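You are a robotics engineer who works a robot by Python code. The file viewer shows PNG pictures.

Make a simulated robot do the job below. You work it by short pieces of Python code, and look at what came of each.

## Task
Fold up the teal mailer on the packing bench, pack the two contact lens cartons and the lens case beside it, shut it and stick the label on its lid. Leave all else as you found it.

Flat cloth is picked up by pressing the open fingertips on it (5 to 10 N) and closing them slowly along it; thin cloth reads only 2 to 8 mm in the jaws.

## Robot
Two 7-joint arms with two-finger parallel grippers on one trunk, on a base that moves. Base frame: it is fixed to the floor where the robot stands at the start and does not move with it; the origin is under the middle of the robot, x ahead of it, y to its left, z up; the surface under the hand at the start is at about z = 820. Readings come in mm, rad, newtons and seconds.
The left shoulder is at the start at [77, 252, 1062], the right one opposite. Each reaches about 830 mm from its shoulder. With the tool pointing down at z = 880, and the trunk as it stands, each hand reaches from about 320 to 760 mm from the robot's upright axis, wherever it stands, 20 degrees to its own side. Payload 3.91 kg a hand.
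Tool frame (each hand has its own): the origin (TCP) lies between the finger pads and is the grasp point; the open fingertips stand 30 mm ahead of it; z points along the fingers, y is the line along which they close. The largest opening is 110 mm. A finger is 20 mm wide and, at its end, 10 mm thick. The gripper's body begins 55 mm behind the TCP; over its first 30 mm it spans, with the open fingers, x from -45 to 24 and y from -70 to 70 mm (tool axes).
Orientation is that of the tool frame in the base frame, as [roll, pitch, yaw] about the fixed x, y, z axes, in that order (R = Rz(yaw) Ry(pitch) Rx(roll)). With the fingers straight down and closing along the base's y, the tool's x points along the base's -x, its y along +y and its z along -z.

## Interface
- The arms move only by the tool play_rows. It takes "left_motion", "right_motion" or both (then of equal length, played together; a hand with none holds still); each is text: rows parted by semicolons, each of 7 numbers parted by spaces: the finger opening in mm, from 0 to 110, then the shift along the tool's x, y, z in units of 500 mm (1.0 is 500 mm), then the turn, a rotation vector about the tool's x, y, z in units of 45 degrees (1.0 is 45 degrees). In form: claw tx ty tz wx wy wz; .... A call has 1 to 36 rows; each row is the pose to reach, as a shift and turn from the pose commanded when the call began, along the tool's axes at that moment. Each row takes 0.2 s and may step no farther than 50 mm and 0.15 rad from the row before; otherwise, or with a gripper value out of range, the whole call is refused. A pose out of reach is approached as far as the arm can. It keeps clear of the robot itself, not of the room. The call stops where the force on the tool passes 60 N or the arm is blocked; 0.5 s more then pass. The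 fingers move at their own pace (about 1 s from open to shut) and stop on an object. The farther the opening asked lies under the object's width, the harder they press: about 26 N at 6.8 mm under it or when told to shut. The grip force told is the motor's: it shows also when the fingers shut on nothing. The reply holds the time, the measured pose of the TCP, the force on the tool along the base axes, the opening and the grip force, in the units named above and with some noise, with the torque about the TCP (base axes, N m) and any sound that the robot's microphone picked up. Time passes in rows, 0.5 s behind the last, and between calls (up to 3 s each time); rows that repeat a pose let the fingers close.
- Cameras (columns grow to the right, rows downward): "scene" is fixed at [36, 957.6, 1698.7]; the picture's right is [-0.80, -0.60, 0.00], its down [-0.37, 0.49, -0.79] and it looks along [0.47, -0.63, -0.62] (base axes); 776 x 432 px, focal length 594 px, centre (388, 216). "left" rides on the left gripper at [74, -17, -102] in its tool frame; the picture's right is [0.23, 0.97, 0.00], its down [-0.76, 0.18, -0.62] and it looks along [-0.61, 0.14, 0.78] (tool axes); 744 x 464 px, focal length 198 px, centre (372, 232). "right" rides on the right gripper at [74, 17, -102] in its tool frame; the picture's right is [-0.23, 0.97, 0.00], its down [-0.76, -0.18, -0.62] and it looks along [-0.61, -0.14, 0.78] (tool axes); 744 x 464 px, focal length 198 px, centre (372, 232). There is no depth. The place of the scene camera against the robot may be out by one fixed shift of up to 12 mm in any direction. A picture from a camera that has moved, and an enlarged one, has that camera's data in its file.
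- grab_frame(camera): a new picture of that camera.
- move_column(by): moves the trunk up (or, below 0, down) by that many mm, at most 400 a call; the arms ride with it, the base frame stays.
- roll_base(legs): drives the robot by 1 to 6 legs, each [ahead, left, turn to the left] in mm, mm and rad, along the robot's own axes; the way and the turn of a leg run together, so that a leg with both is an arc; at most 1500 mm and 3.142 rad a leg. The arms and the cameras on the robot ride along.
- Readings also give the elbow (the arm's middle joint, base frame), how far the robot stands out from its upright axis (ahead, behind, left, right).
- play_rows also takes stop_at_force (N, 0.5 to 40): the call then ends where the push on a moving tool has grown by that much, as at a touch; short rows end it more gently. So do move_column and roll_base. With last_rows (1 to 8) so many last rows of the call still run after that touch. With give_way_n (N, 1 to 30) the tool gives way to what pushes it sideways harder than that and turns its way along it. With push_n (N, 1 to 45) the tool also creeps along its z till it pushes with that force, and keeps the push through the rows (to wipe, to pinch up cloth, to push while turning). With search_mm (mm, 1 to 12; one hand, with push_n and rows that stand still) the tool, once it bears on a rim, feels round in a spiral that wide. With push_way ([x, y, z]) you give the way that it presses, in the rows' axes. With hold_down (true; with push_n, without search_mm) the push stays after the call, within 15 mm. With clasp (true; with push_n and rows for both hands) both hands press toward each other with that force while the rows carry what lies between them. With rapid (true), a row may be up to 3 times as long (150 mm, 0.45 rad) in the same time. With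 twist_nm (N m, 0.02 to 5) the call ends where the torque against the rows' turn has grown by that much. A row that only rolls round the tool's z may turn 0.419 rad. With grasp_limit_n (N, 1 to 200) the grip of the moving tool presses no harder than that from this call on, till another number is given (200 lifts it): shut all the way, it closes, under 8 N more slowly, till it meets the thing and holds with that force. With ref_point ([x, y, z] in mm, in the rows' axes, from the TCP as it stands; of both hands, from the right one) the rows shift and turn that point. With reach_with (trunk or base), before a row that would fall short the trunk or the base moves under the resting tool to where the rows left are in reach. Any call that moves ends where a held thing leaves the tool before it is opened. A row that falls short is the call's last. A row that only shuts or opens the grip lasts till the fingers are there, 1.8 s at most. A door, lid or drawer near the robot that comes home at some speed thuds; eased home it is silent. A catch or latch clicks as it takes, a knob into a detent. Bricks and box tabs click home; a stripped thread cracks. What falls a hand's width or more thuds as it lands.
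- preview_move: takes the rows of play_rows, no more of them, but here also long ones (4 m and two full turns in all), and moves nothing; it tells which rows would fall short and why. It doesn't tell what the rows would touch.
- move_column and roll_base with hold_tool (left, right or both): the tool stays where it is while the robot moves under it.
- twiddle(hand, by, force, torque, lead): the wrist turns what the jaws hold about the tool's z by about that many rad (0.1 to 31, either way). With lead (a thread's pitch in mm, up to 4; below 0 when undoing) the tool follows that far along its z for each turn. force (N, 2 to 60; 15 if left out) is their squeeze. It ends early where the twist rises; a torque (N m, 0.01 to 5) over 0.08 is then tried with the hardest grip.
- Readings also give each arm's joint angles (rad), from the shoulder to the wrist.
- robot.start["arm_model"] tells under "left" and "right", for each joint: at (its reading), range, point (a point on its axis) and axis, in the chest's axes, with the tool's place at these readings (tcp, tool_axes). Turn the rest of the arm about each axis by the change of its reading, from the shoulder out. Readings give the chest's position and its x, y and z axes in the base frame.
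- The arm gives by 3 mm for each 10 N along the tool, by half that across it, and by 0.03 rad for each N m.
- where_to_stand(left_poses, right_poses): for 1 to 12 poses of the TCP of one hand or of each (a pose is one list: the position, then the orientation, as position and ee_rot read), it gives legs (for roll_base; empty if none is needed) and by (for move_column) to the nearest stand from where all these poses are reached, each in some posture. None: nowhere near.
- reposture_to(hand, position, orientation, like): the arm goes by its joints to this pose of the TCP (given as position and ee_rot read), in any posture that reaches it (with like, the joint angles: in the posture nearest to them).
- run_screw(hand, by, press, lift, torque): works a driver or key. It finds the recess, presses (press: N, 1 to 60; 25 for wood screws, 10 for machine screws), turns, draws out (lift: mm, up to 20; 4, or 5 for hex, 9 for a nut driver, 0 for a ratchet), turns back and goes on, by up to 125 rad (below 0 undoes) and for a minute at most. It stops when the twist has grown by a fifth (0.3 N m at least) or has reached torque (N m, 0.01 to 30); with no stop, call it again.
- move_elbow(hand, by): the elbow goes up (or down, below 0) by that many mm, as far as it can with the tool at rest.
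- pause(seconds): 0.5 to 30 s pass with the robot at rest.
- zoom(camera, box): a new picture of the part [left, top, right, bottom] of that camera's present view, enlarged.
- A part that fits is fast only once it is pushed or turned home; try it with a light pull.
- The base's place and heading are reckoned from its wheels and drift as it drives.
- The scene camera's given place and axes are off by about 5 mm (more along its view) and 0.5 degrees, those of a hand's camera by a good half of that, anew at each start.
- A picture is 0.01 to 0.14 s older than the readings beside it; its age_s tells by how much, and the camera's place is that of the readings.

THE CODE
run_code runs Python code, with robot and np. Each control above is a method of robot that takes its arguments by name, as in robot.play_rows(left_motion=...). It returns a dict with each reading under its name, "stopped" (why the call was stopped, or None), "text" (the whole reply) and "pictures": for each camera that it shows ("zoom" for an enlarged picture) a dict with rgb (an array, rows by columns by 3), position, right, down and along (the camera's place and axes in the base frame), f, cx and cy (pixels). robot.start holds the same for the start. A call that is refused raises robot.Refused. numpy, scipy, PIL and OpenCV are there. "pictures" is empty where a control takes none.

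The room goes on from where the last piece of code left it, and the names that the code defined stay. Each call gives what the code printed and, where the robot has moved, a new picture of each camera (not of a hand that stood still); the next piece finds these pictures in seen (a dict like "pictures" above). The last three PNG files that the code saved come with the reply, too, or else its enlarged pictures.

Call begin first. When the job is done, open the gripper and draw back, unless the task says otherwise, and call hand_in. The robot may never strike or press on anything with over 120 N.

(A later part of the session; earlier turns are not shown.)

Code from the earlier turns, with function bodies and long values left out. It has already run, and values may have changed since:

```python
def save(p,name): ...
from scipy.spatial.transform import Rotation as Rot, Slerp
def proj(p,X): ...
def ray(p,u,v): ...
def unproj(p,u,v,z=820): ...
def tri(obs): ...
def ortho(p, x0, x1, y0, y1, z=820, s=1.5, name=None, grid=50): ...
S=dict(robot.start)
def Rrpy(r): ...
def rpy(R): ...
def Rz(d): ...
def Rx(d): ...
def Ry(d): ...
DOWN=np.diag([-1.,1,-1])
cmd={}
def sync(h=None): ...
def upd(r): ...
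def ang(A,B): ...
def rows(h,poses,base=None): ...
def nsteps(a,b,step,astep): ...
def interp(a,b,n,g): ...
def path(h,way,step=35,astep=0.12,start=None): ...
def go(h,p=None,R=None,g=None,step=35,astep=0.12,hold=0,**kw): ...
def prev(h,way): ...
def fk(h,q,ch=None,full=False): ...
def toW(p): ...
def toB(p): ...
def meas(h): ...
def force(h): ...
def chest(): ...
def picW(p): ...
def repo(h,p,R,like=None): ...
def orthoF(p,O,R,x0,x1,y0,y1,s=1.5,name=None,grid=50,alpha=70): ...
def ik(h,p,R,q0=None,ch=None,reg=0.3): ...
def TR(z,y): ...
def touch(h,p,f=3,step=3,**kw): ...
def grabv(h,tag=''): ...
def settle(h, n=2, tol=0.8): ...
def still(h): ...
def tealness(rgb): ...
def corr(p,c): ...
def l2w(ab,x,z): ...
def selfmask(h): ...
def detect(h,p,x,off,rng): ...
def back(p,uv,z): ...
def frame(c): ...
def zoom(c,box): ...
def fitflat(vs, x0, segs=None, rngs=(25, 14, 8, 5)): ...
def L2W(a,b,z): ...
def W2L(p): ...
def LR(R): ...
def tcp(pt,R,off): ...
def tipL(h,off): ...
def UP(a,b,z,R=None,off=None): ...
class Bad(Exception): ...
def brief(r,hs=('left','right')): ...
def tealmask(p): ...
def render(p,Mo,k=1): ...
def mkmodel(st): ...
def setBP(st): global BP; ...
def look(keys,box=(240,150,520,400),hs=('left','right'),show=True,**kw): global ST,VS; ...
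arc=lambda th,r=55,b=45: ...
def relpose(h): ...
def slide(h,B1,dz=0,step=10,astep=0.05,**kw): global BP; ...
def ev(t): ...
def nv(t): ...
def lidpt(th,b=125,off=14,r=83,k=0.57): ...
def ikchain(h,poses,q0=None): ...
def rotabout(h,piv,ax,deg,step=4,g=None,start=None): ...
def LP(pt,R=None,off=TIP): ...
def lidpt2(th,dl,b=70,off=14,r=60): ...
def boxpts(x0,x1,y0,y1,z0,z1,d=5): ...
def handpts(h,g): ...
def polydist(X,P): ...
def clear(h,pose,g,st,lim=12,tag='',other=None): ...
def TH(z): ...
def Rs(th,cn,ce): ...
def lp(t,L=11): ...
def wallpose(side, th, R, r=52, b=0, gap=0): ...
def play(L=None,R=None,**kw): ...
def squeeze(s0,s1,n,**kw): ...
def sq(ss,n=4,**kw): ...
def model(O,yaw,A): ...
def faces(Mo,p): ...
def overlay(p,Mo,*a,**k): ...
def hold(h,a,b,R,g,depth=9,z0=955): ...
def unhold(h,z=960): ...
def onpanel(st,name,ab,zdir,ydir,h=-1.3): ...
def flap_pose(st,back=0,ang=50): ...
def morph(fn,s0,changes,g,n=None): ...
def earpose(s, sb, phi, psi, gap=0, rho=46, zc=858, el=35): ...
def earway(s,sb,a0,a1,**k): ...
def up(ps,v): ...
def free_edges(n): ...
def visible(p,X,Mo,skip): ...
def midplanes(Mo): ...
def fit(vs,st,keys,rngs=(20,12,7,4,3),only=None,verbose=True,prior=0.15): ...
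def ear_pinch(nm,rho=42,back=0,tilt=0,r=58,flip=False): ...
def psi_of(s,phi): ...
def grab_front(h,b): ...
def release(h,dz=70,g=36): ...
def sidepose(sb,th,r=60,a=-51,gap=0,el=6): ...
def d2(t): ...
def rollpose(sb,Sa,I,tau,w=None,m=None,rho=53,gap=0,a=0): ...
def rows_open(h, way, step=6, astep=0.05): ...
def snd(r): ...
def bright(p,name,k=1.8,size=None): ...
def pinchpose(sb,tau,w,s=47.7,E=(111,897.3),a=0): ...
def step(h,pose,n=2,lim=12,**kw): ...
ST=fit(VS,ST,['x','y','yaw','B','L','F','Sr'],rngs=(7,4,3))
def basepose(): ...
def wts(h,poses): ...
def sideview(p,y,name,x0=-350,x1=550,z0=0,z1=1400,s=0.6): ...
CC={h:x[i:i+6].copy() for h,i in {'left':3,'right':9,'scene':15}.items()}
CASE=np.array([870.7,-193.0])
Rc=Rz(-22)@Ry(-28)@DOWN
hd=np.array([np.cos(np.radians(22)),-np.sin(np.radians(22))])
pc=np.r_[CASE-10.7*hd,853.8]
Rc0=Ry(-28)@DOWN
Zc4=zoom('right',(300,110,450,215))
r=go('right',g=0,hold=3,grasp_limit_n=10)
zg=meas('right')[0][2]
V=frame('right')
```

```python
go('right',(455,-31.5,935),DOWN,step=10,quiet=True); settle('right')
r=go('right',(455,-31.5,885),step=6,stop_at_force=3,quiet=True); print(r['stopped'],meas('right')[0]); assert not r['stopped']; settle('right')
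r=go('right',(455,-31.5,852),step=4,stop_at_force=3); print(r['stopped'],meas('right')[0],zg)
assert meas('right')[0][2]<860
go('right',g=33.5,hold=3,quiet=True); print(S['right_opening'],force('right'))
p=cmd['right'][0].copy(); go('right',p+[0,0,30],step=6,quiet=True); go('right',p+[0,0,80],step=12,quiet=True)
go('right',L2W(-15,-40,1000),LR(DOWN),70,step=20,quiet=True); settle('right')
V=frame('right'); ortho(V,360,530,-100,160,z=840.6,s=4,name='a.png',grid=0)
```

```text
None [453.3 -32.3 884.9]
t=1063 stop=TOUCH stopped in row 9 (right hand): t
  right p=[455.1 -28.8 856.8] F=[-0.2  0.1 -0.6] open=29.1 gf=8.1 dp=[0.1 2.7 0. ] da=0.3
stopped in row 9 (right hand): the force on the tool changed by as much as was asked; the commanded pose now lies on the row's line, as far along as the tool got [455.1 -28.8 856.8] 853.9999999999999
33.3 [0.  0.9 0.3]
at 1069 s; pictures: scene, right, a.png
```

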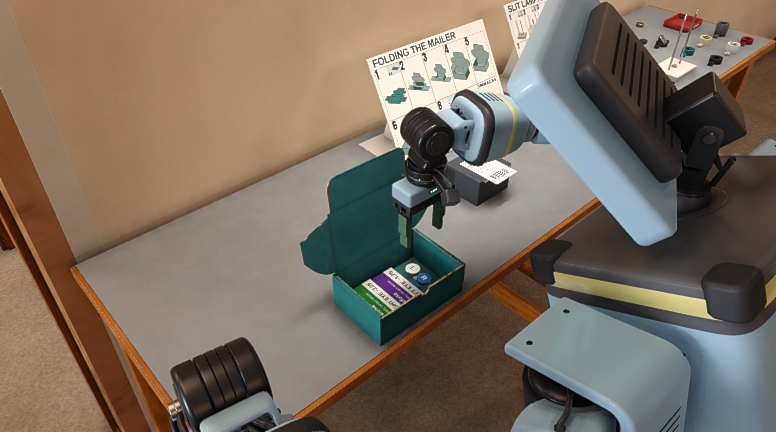

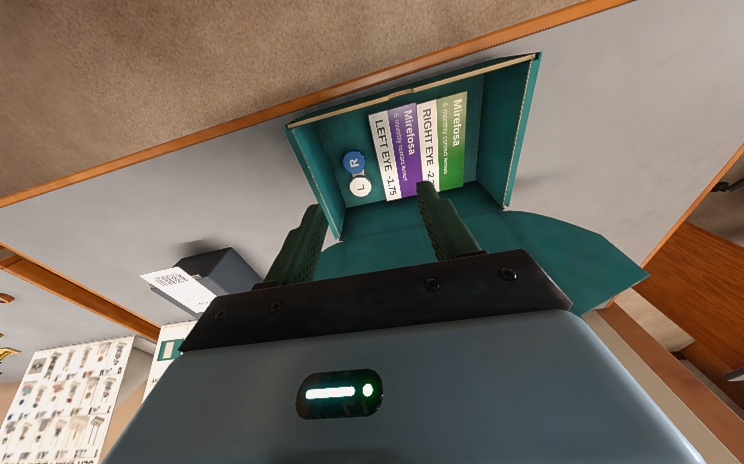

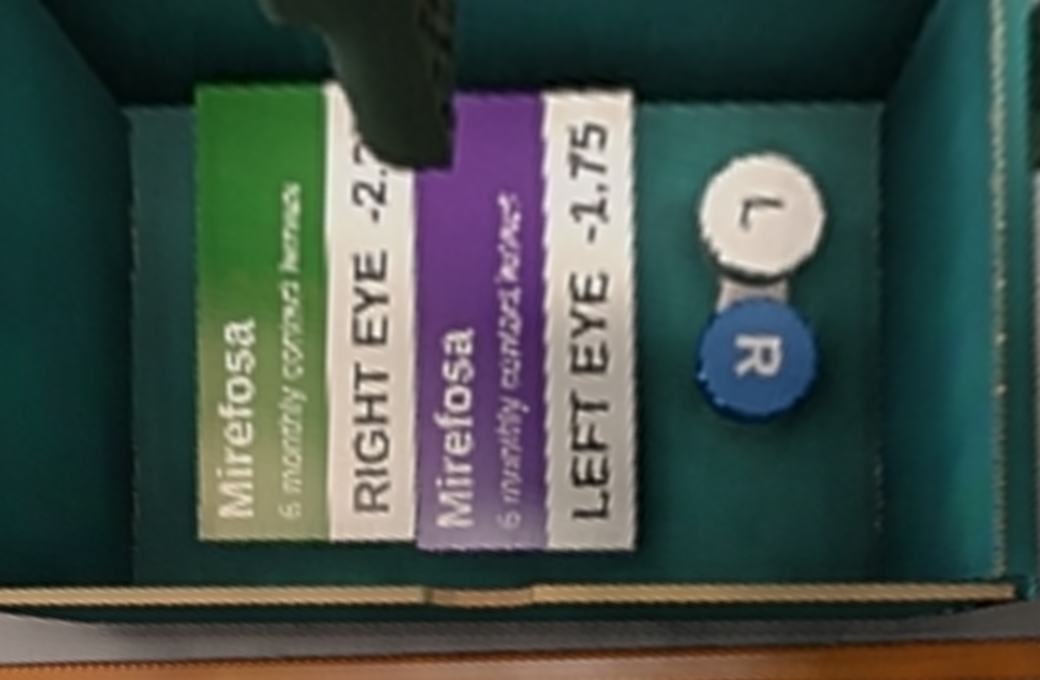

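```python
go('right',(400,-260,1030),DOWN,60,step=30,quiet=True)
r=upd(robot.roll_base(legs=[[-25,85,0]])); sync(); print(basepose(),S['stopped'])
go('left',(400,300,1040),DOWN,70,step=30,quiet=True); settle('left')
ST.update(x=446,y=35.5,yaw=0)
look(['x','y','yaw','B','L','T','LFl','LFr'],box=(280,140,540,370),rngs=(10,7,4,3))
print([j['range'] for j in robot.start['arm_model']['right']['joints']] if 'joints' in robot.start['arm_model']['right'] else robot.start['arm_model']['right'])
```

```text
(array([-97.3,  42.3]), -0.179) None
x=447.0(0.1) y=36.4(0.2) yaw=0.5(0.1) B=89.1(0.5) L=-4.9(0.8) T=-2.8(1.1) LFl=-2.8(0.8) LFr=3.6(0.8) n=377 ridge=15 med=0.69
{'at': [2.04884, 0.17593, -1.11998, 1.62769, 1.5057, -2.00992, 1.41948], 'range': [[-1.15192, 2.96706], [-0.40143, 2.56563], [-2.56563, 2.56563], [0.03491, 2.51327], [-2.86234, 2.86234], [-2.00713, 2.00713], [-3.00197, 3.00197]], 'point': [[20.0, -182.0, 0.0], [20.0, -252.0, 0.0], [107.3, -269.5, 45.2], [309.1, -283.7, 164.5], [324.3, -199.5, 221.4], [301.3, -12.6, 311.9], [330.7, -12.6, 265.3]], 'axis': [[0.0, -1.0, 0.0], [0.4601, 0.0, -0.8879], [0.8741, -0.1751, 0.453], [-0.4819, -0.429, 0.764], [-0.1102, 0.8947, 0.4329], [0.8361, -0.152, 0.5271], [0.5332, -0.0003, -0.846]], 'slides': [False, False, False, False, False, False, False], 'tcp': [402.6, -12.6, 151.1], 'tool_axes': [[-0.846, 0.0013, -0.5332], [0.0012, 1.0, 0.0004], [0.5332, -0.0003, -0.846]]}
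at 1078 s; pictures: scene, right, left, a.png, b.png, c.png
```

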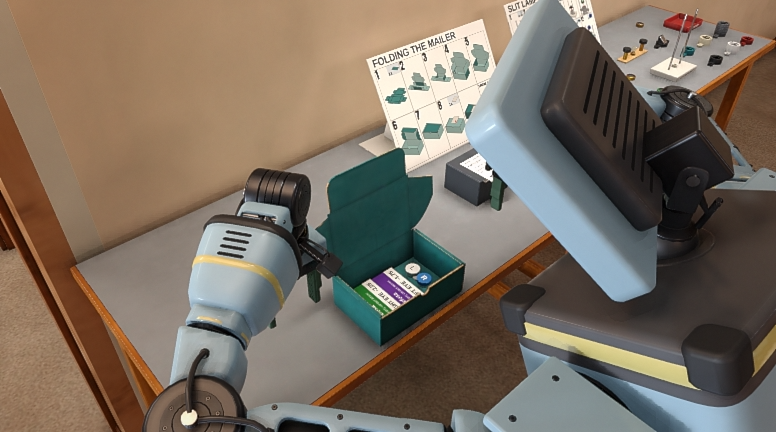

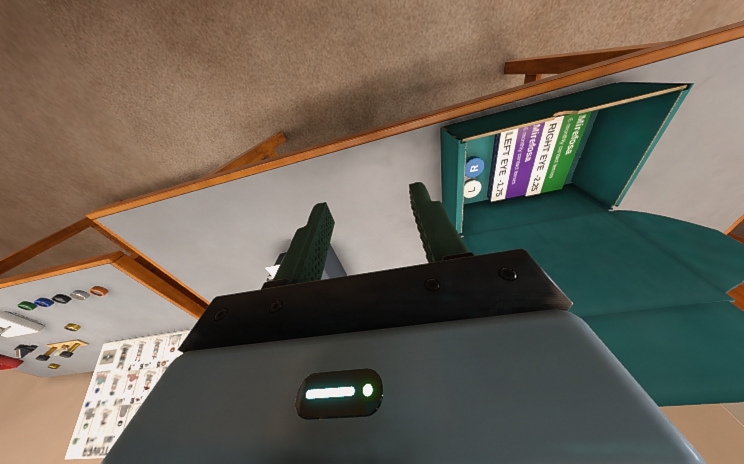

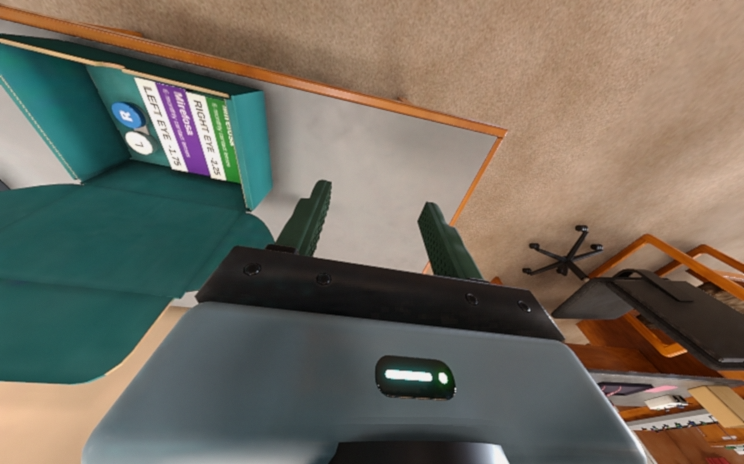

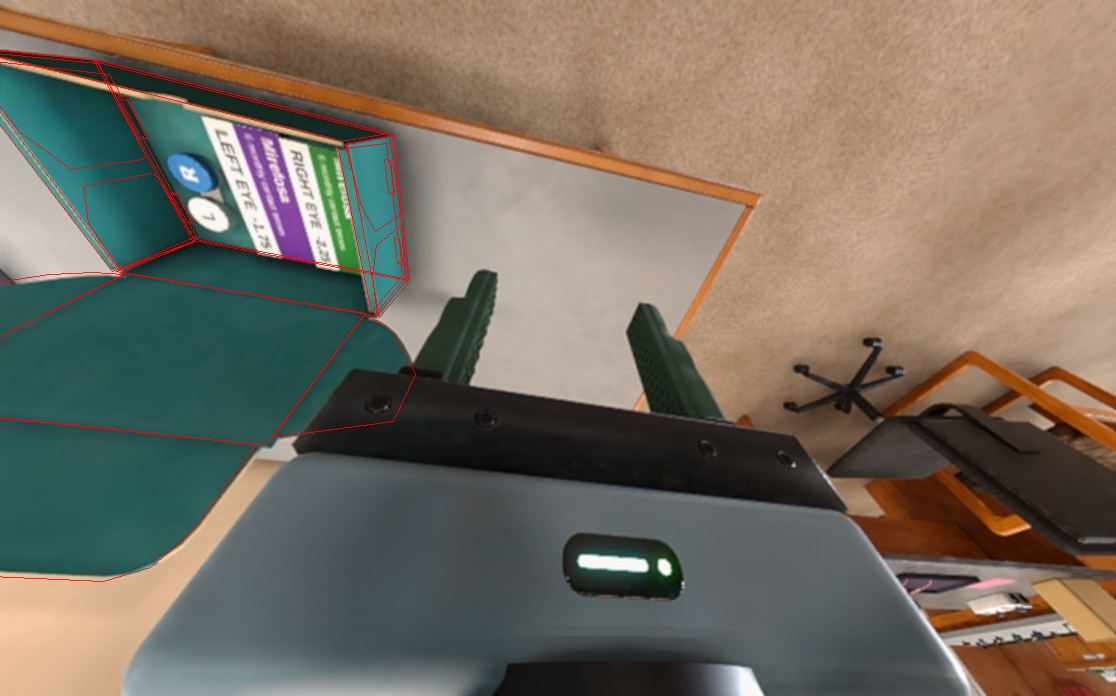

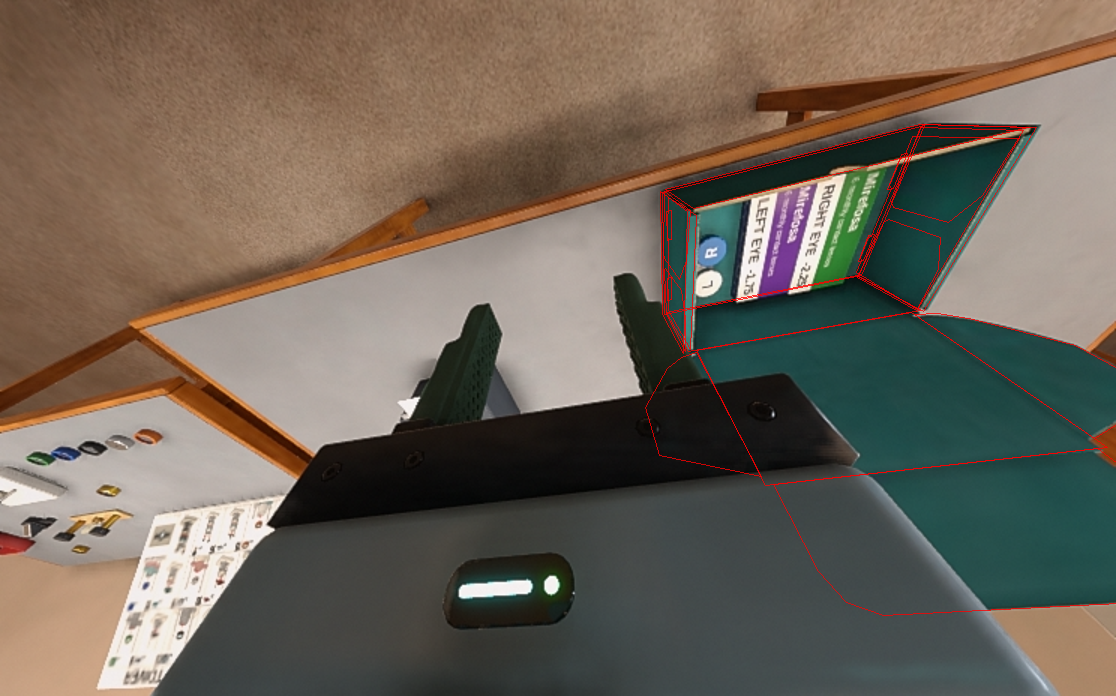

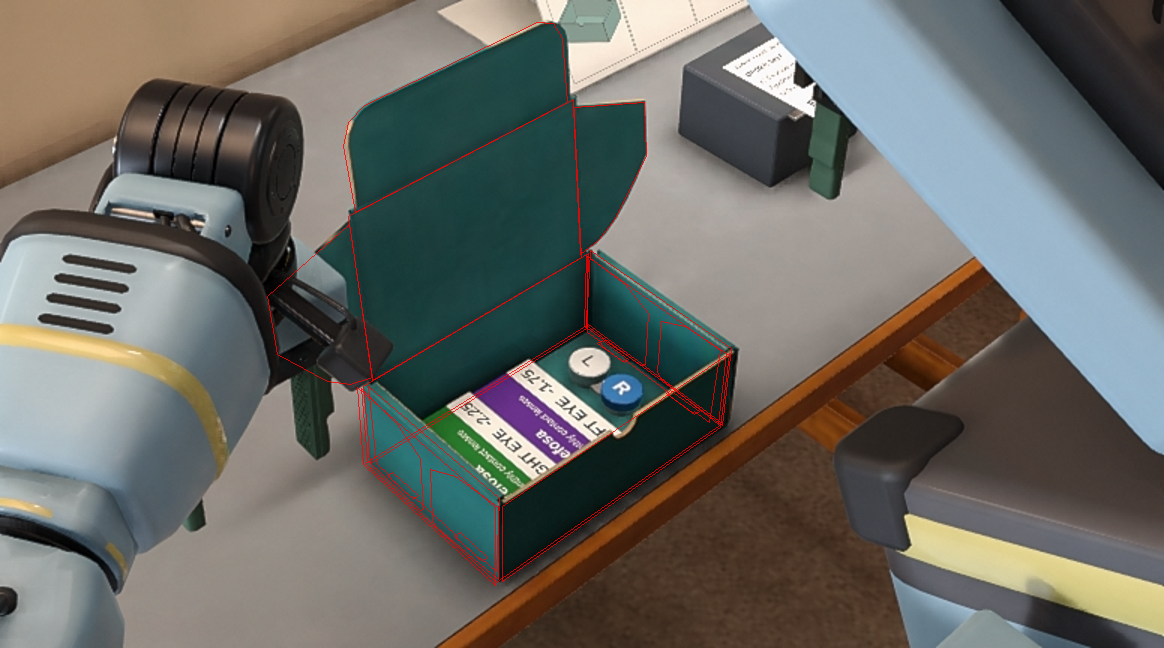

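```python
def realign(VS,st):
    sh=fit([v for v in VS if v[0]!='scene'],st,['x','y','yaw'],rngs=(7,4,3)); ss=fit([v for v in VS if v[0]=='scene'],st,['x','y','yaw'],rngs=(7,4,3))
    p=[v for v in VS if v[0]=='scene'][0][1]; Q=Rz(sh['yaw']-ss['yaw'])
    pos=Q@(p['position']-[ss['x'],ss['y'],0])+[sh['x'],sh['y'],0]; Cn=Q@np.stack([p['right'],p['down'],p['along']],1)
    C1=np.stack([p['right'],p['down'],p['along']],1); c=CC['scene']; C0=C1@Rot.from_rotvec(np.radians(c[3:6])).as_matrix().T; p0=p['position']-C0@c[:3]
    CC['scene']=np.r_[C0.T@(pos-p0),np.degrees(Rot.from_matrix(C0.T@Cn).as_rotvec())]
    return sh
ST.update(B=87.5,L=-3.7,T=-0.7,LFl=1,LFr=0)
ST=realign(VS,ST); setBP(ST)
look(['x','y','yaw','B','L','T','LFl','LFr'],box=(280,140,540,370),rngs=(4,3),show=False)
def sidepress(sb,a0=0,dz=0,lean=84,b=104.5):
    z=np.array([0,-sb*np.sin(np.radians(lean)),-np.cos(np.radians(lean))]); R=LR(TH(z)@Rz(180))
    return LP((a0,sb*b,898.5+dz),R,off=(-10,0,30))
def tuck_pose(st,back=0,r=42):
    return onpanel(st,'T',(279+r,-80-back),(0,1,0),(0,0,1))
print(tuck_pose(ST))
print('left'); ikchain('left',[sidepress(1,0,40),sidepress(1,0,0)],S['left_joint angles'])
print('right'); ikchain('right',[tuck_pose(ST,70)]+[tuck_pose({**ST,'T':T}) for T in (0,35,70,105)],S['right_joint angles'])
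for T in (0,35,70,105): clear('right',tuck_pose({**ST,'T':T}),8,{**ST,'T':T},lim=15,tag=str(T),other=(*sidepress(1),70))
clear('left',sidepress(1),70,ST,lim=15,tag='press')
```

```text
x=447.2(0.1) y=36.5(0.2) yaw=0.5(0.1) n=296 ridge=6 med=0.78
x=445.9(0.2) y=32.8(0.2) yaw=0.0(0.1) n=175 ridge=10 med=0.69
x=447.3(0.1) y=36.4(0.1) yaw=0.6(0.1) B=87.0(0.4) L=-3.0(0.6) T=0.2(1.0) LFl=0.2(0.7) LFr=1.4(0.8) n=449 ridge=10 med=0.69
(array([ 540. ,  -42.7, 1072.1]), array([[-0.1, -1. , -0. ],
       [-0. , -0. ,  1. ],
       [-1. ,  0.1,  0. ]]))
left
[1.29, 0.7, -0.93, 1.45, 2.45, -1.03, 1.68] err 0.0 elbow [166.4 493.7 976.2] wrist [443.8 358.6 971.4]
[1.24, 0.67, -0.93, 1.37, 2.45, -1.06, 1.58] err 0.0 elbow [163.1 483.3 960.6] wrist [443.8 358.6 931.4]
right
[1.46, 0.42, -0.45, 1.03, 2.16, -1.44, -1.15] err 0.0 elbow [ 244.2 -330.3  999. ] wrist [ 542.8 -302.7 1072.2]
[1.45, 0.33, -0.5, 1.08, 2.1, -1.31, -1.11] err 0.0 elbow [ 251.7 -299.2  991.6] wrist [ 542.2 -232.7 1072.2]
[1.35, 0.33, -0.42, 1.24, 2.03, -1.3, -1.64] err 0.0 elbow [ 234.7 -303.9  965.6] wrist [ 517.3 -233.  1067.3]
[1.25, 0.28, -0.29, 1.33, 1.91, -1.36, -2.22] err 0.0 elbow [ 217.9 -289.5  936.6] wrist [ 499.8 -233.1 1049.1]
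[1.18, 0.2, -0.18, 1.32, 1.81, -1.45, -2.85] err 0.0 elbow [ 207.9 -267.5  918.3] wrist [ 495.9 -233.2 1024.1]
0 tip-T 3; finger-T 3; cam-LFr 6
35 tip-T 3; finger-T 3; cam-LFr 6
70 tip-T 3; finger-T 3; cam-LFr 8
105 tip-T 3; finger-T 3; body-LFr 0
press tip-FEl 6; tip-BEl 5; tip-Sl 2; tip-Il 2
at 1079 s; pictures: scene, 1613_zoom.png
```

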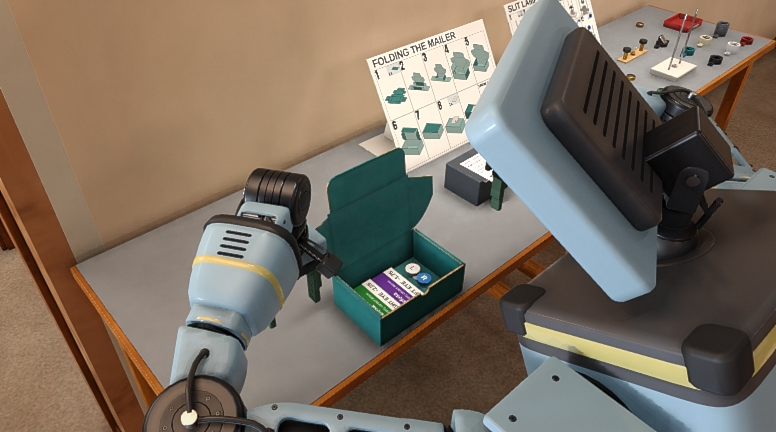

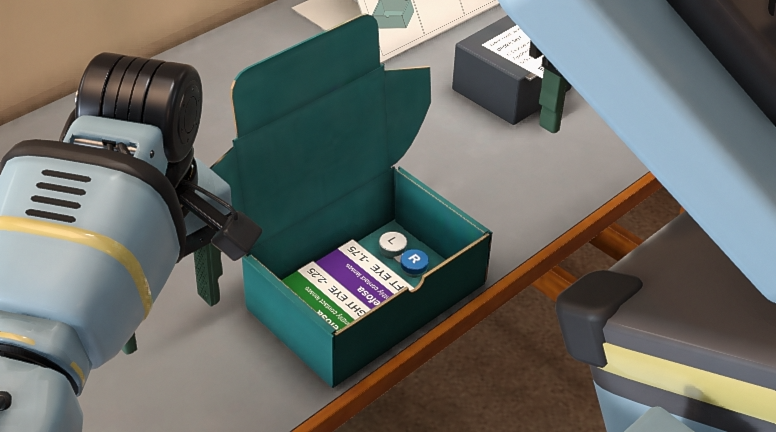

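```python
def tuck_pose(st,back=0,r=42,t=22):
    z=np.array([-np.sin(np.radians(t)),np.cos(np.radians(t)),0])
    return onpanel(st,'T',np.array([279+r,-78])-z[:2]*back,z,(0,0,-1))
ikchain('right',[tuck_pose(ST,70)]+[tuck_pose({**ST,'T':T}) for T in (0,35,70,108)],S['right_joint angles'])
for T in (0,35,70,108): clear('right',tuck_pose({**ST,'T':T}),8,{**ST,'T':T},lim=15,tag=str(T),other=(*sidepress(1),70))
pa=sidepress(1,0,45,b=150); 
P=path('left',[(L2W(-20,260,1020),LR(Rz(-90)@DOWN),70),(pa[0],pa[1],70)],step=25)
for q in P[::3]: clear('left',q,70,ST,tag='p')
play(L=P,quiet=True)
go('left',*sidepress(1,0,10),step=10,quiet=True); settle('left')
look(['x','y','yaw'],box=(280,140,540,370),rngs=(4,3))
```

```text
[1.85, 0.57, -1.08, 1.01, 2.34, -1.37, 2.03] err 0.0 elbow [ 261.7 -364.5 1105.4] wrist [ 552.2 -281.7 1169. ]
[1.81, 0.49, -1.12, 1.06, 2.31, -1.24, 2.06] err 0.0 elbow [ 271.1 -339.8 1090.3] wrist [ 549.3 -216.8 1142.9]
[1.66, 0.66, -1.03, 1.47, 2.1, -0.9, 1.71] err 0.0 elbow [ 236.6 -389.4 1057.4] wrist [ 482.6 -217.5 1129.4]
[1.42, 0.71, -0.89, 1.68, 1.97, -0.64, 1.19] err 0.0 elbow [ 202.1 -406.1 1007. ] wrist [ 435.7 -218.  1080.1]
[1.13, 0.57, -0.63, 1.65, 2.1, -0.62, 0.23] err 0.0 elbow [ 170.2 -373.1  932.8] wrist [ 426.6 -218.1 1007. ]
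0 tip-T 3; finger-T 3
35 tip-T 3; finger-T 3
70 tip-T 3; finger-T 3
108 tip-T 3; finger-T 3; body-LFr 10
p 
p 
p 
p 
p 
p 
p 
p 
p 
p 
p 
p 
p 
p 
x=447.3(0.1) y=36.2(0.1) yaw=0.7(0.1) n=389 ridge=10 med=0.68
at 1091 s; pictures: scene, left, a.png, b.png, c.png
```

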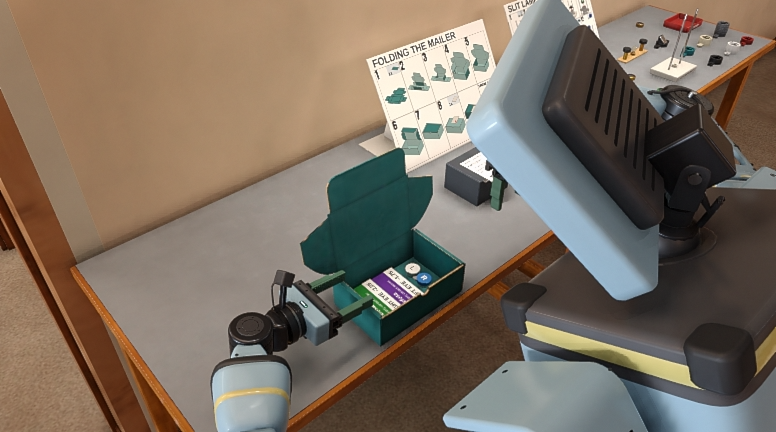

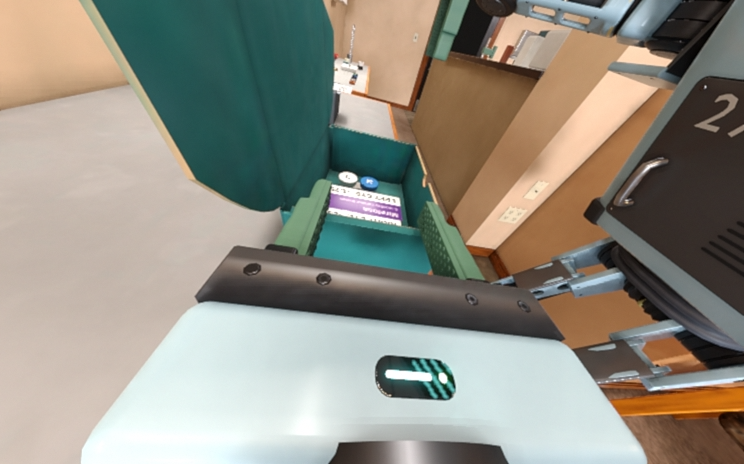

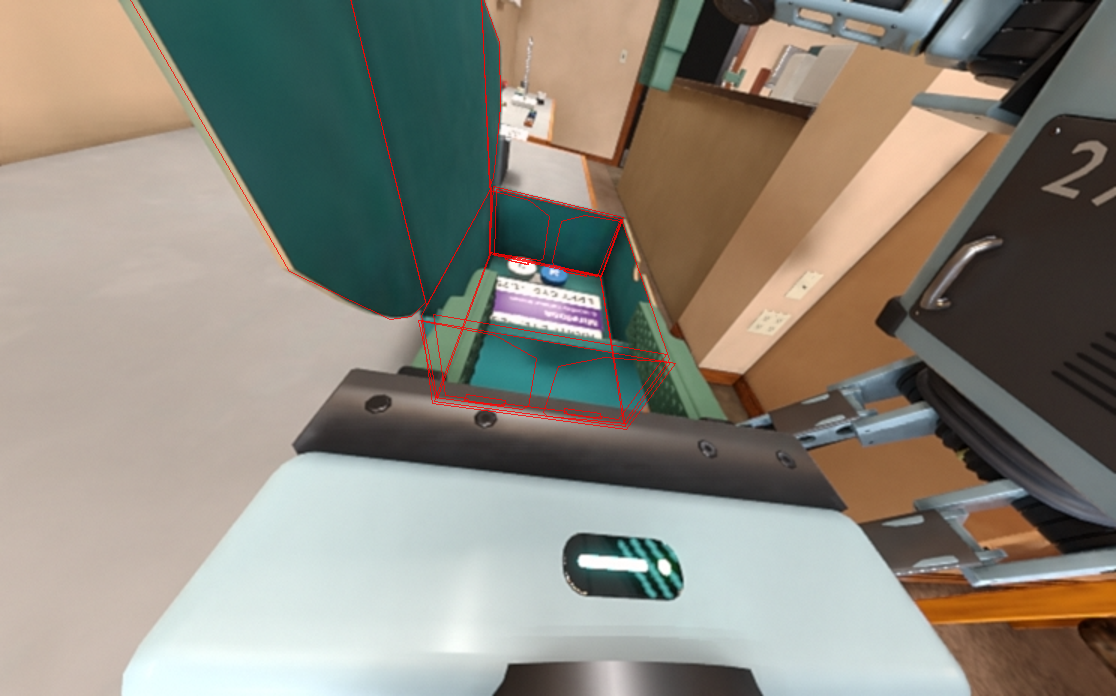

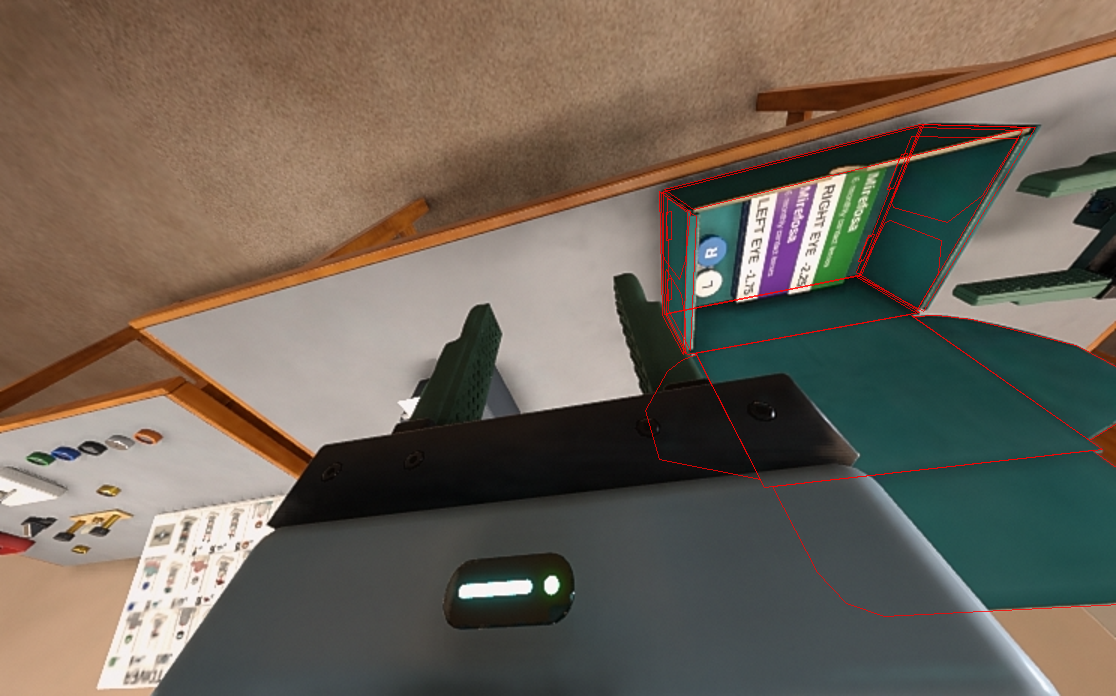

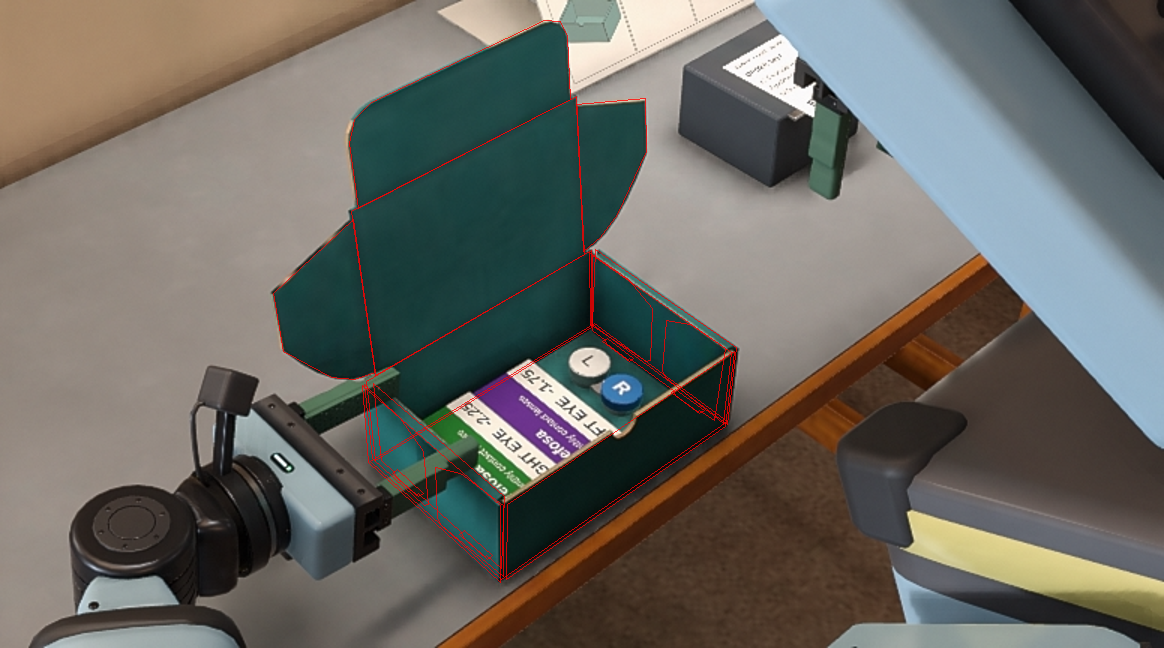

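```python
def press(h,sb,a0=0,b=104.5,extra=2.5):
    r=go(h,*sidepress(sb,a0,-5,b=b),step=3,stop_at_force=3,quiet=True)
    pm,Rm=meas(h); print('touch',bool(r['stopped']),np.round(W2L(pm+Rm@[-10,0,30]),1))
    assert r['stopped']
    go(h,cmd[h][0]+[0,0,-extra],step=2,hold=2,quiet=True); print(force(h),S[h+'_ft_torque'])
press('left',1)
pa=tuck_pose(ST,80)
P=path('right',[((430,-260,1130),Rz(90)@Ry(-45)@DOWN@Rz(180) if False else None,36)],step=25)
print(np.round(pa[1],2),ang(cmd['right'][1],pa[1]))
P=path('right',[((440,-250,1120),Rz(-80)@DOWN,36),(pa[0],pa[1],36)],step=25)
for q in P[::3]: clear('right',q,36,ST,tag='p')
ikchain('right',[q[:2] for q in P[::4]]+[pa],S['right_joint angles'])
```

```text
t=1093 stop=TOUCH stopped in row 6 (left hand): th
  left p=[446.7 169.3 912.3] F=[-0.1 -0.2  0.7] open=69.9 gf=0.0 dp=[ 0.8 -0.2 -0. ] da=0.5
touch True [  0.9 104.3 899.2]
[0.5 0.  5.3] [-0.12, 0.24, -0.01]
[[ 0.1  1.  -0.1]
 [ 0.4  0.   0.9]
 [ 0.9 -0.1 -0.4]] 1.9259022124191911
p 
p 
p 
p 
p 
p 
p 
p 
[2.05, 0.84, -1.35, 1.9, 1.68, -1.79, 1.22] err 0.0 elbow [ 215.9 -433.6 1159.8] wrist [ 378.8 -181.  1230.1]
[2.11, 0.85, -1.35, 1.79, 1.7, -1.84, 1.57] err 0.0 elbow [ 212.8 -435.7 1174.1] wrist [ 400.9 -206.3 1259.2]
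[2.17, 0.84, -1.35, 1.66, 1.71, -1.89, 1.92] err 0.0 elbow [ 212.4 -433.7 1188.8] wrist [ 423.2 -231.3 1288.2]
[2.19, 0.81, -1.34, 1.48, 1.76, -1.87, 2.17] err 0.0 elbow [ 218.6 -425.4 1195.5] wrist [ 452.6 -258.1 1307.3]
[2.06, 0.73, -1.21, 1.27, 1.97, -1.69, 2.15] err 0.0 elbow [ 236.8 -407.4 1165.9] wrist [ 498.9 -285.9 1274.6]
[1.9, 0.64, -1.07, 1.08, 2.18, -1.5, 2.09] err 0.0 elbow [ 253.7 -381.9 1124.5] wrist [ 537.  -296.2 1212.1]
[1.81, 0.57, -1.0, 0.99, 2.28, -1.42, 2.04] err 0.0 elbow [ 261.5 -363.1 1101. ] wrist [ 552.9 -291.1 1172.7]
at 1094 s; pictures: scene, left
```

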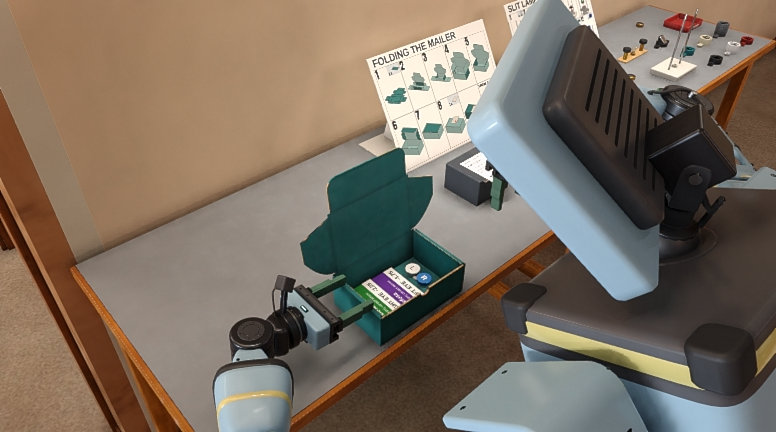

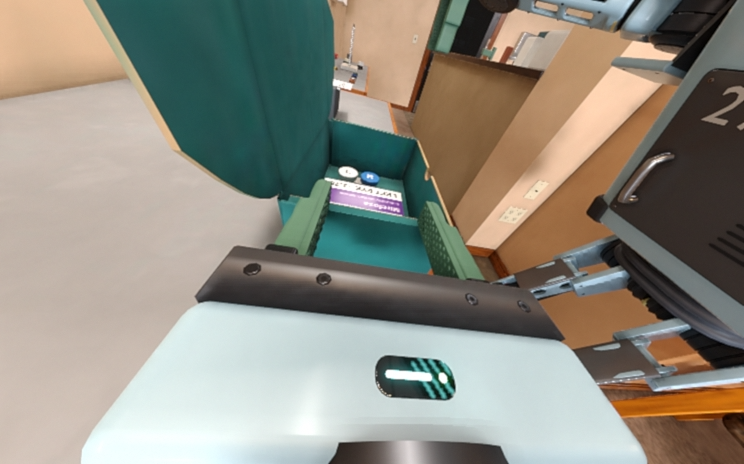

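```python
go('left',cmd['left'][0]+[0,0,-2.5],hold=2,quiet=True); print(force('left'),S['left_ft_torque'])
play(R=P,quiet=True); settle('right')
look(['B','L','T'],box=(280,110,540,340),rngs=(4,3),show=False)
go('right',*tuck_pose(ST,30),step=12,quiet=True); settle('right')
go('right',*tuck_pose(ST,0),step=8,quiet=True); settle('right')
look([],box=(280,110,540,340))
print(force('left'),force('right'))
```

```text
[-0.7  0.8  8.3] [-0.21, 0.3, -0.02]
B=87.6(0.2) L=-3.9(0.3) T=0.9(0.5) n=371 ridge=11 med=0.68
[-0.2  0.9  7.9] [-0.1 -0.8 -0.4]
at 1107 s; pictures: scene, right, a.png, b.png, c.png
```

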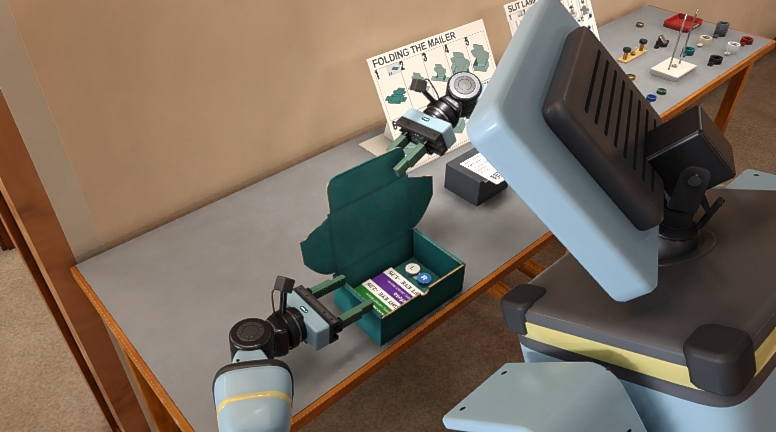

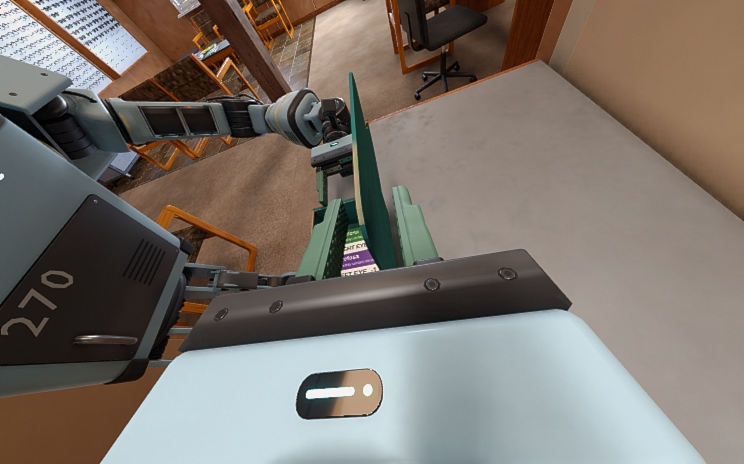

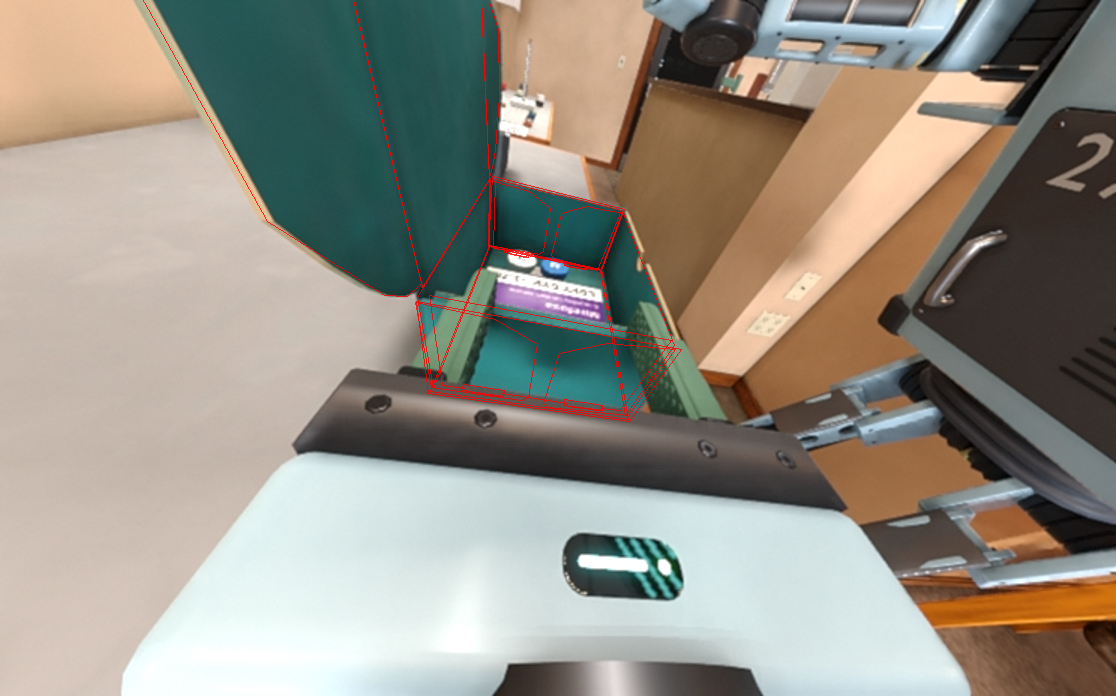

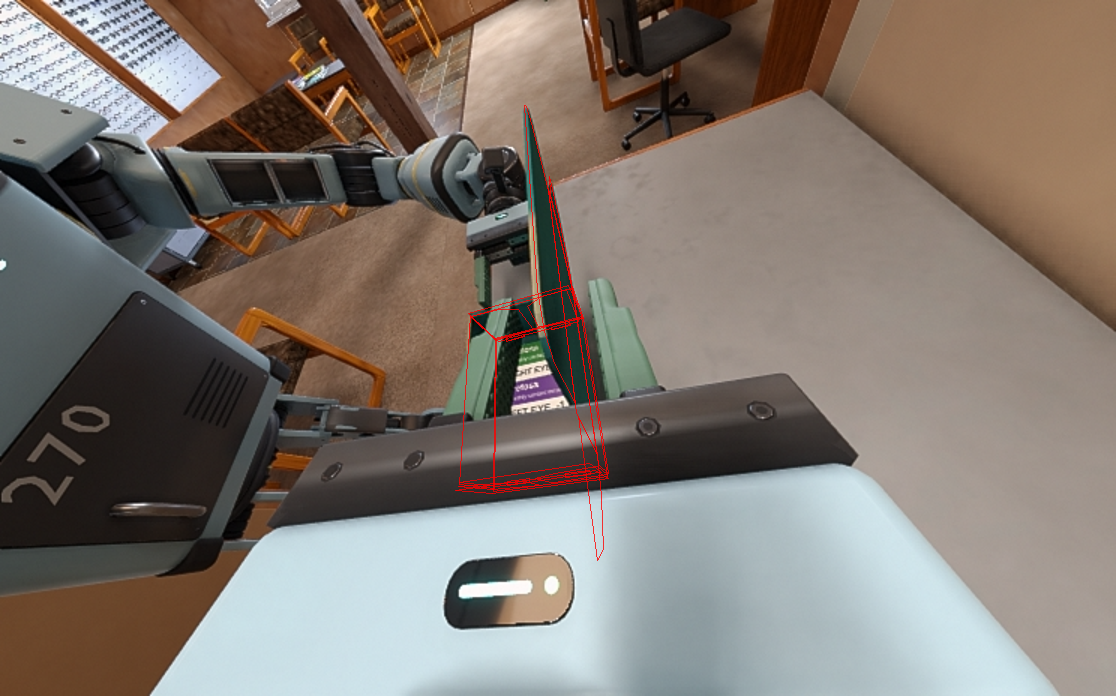

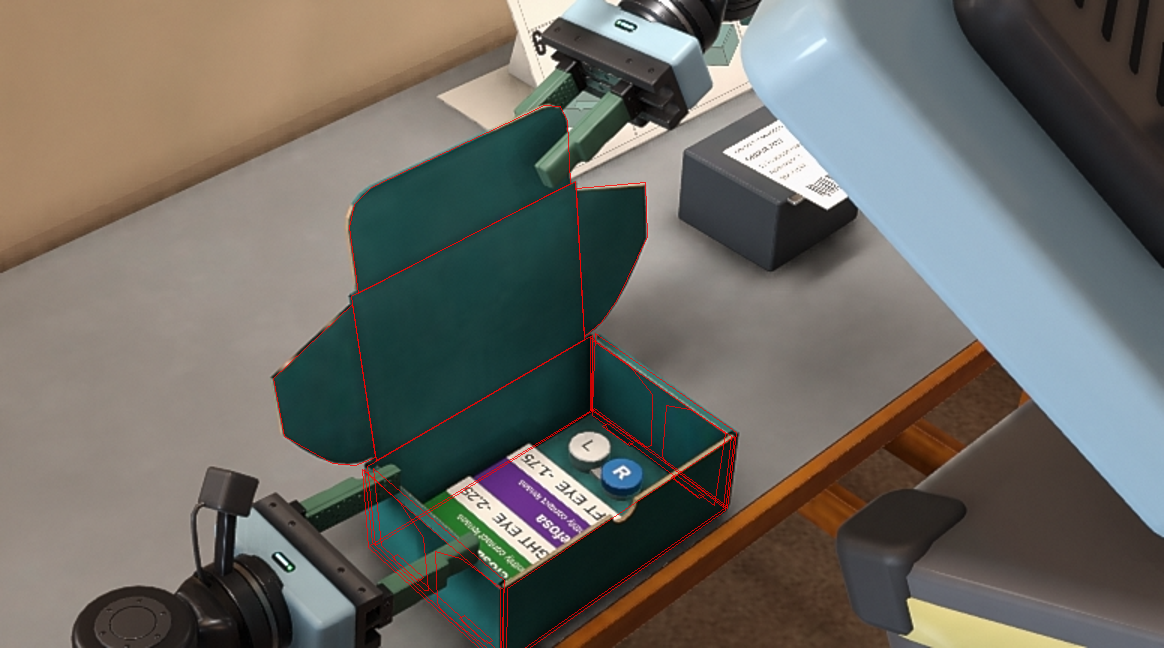

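```python
go('right',g=4.5,hold=4,quiet=True,grasp_limit_n=200); print(S['right_opening'],S['right_finger_force'],force('right'))
P,s1=morph(tuck_pose,ST,[{'T':55}],4.5)
def playsafe(h,P,**kw):
    try: return play(**{h[0].upper():P},**kw)
    except Bad as e:
        if 'held thing' not in str(e): raise
        print('held-left stop'); return {'stopped':'held'}
r=playsafe('right',P,stop_at_force=8)
print(r['stopped'],force('left'),force('right'),S['right_ft_torque'])
ST['T']=52
look(['L','T'],box=(280,110,540,340),rngs=(7,4,3))
```

```text
4.2 0.1 [-0.6  0.8 -0.3]
t=1112 stop=None
  right p=[ 504.3  -40.3 1059.8] F=[-0.3  1.4  1.1] open=5.6 gf=3.7 dp=[-0.2  0.9  1.5] da=0.6
None [0.  1.3 7.8] [-0.3  1.4  1.1] [-0.08, 0.17, 0.08]
L=-2.1(0.2) T=46.4(0.4) n=254 ridge=4 med=0.81
at 1112 s; pictures: scene, right, a.png, b.png, c.png
```

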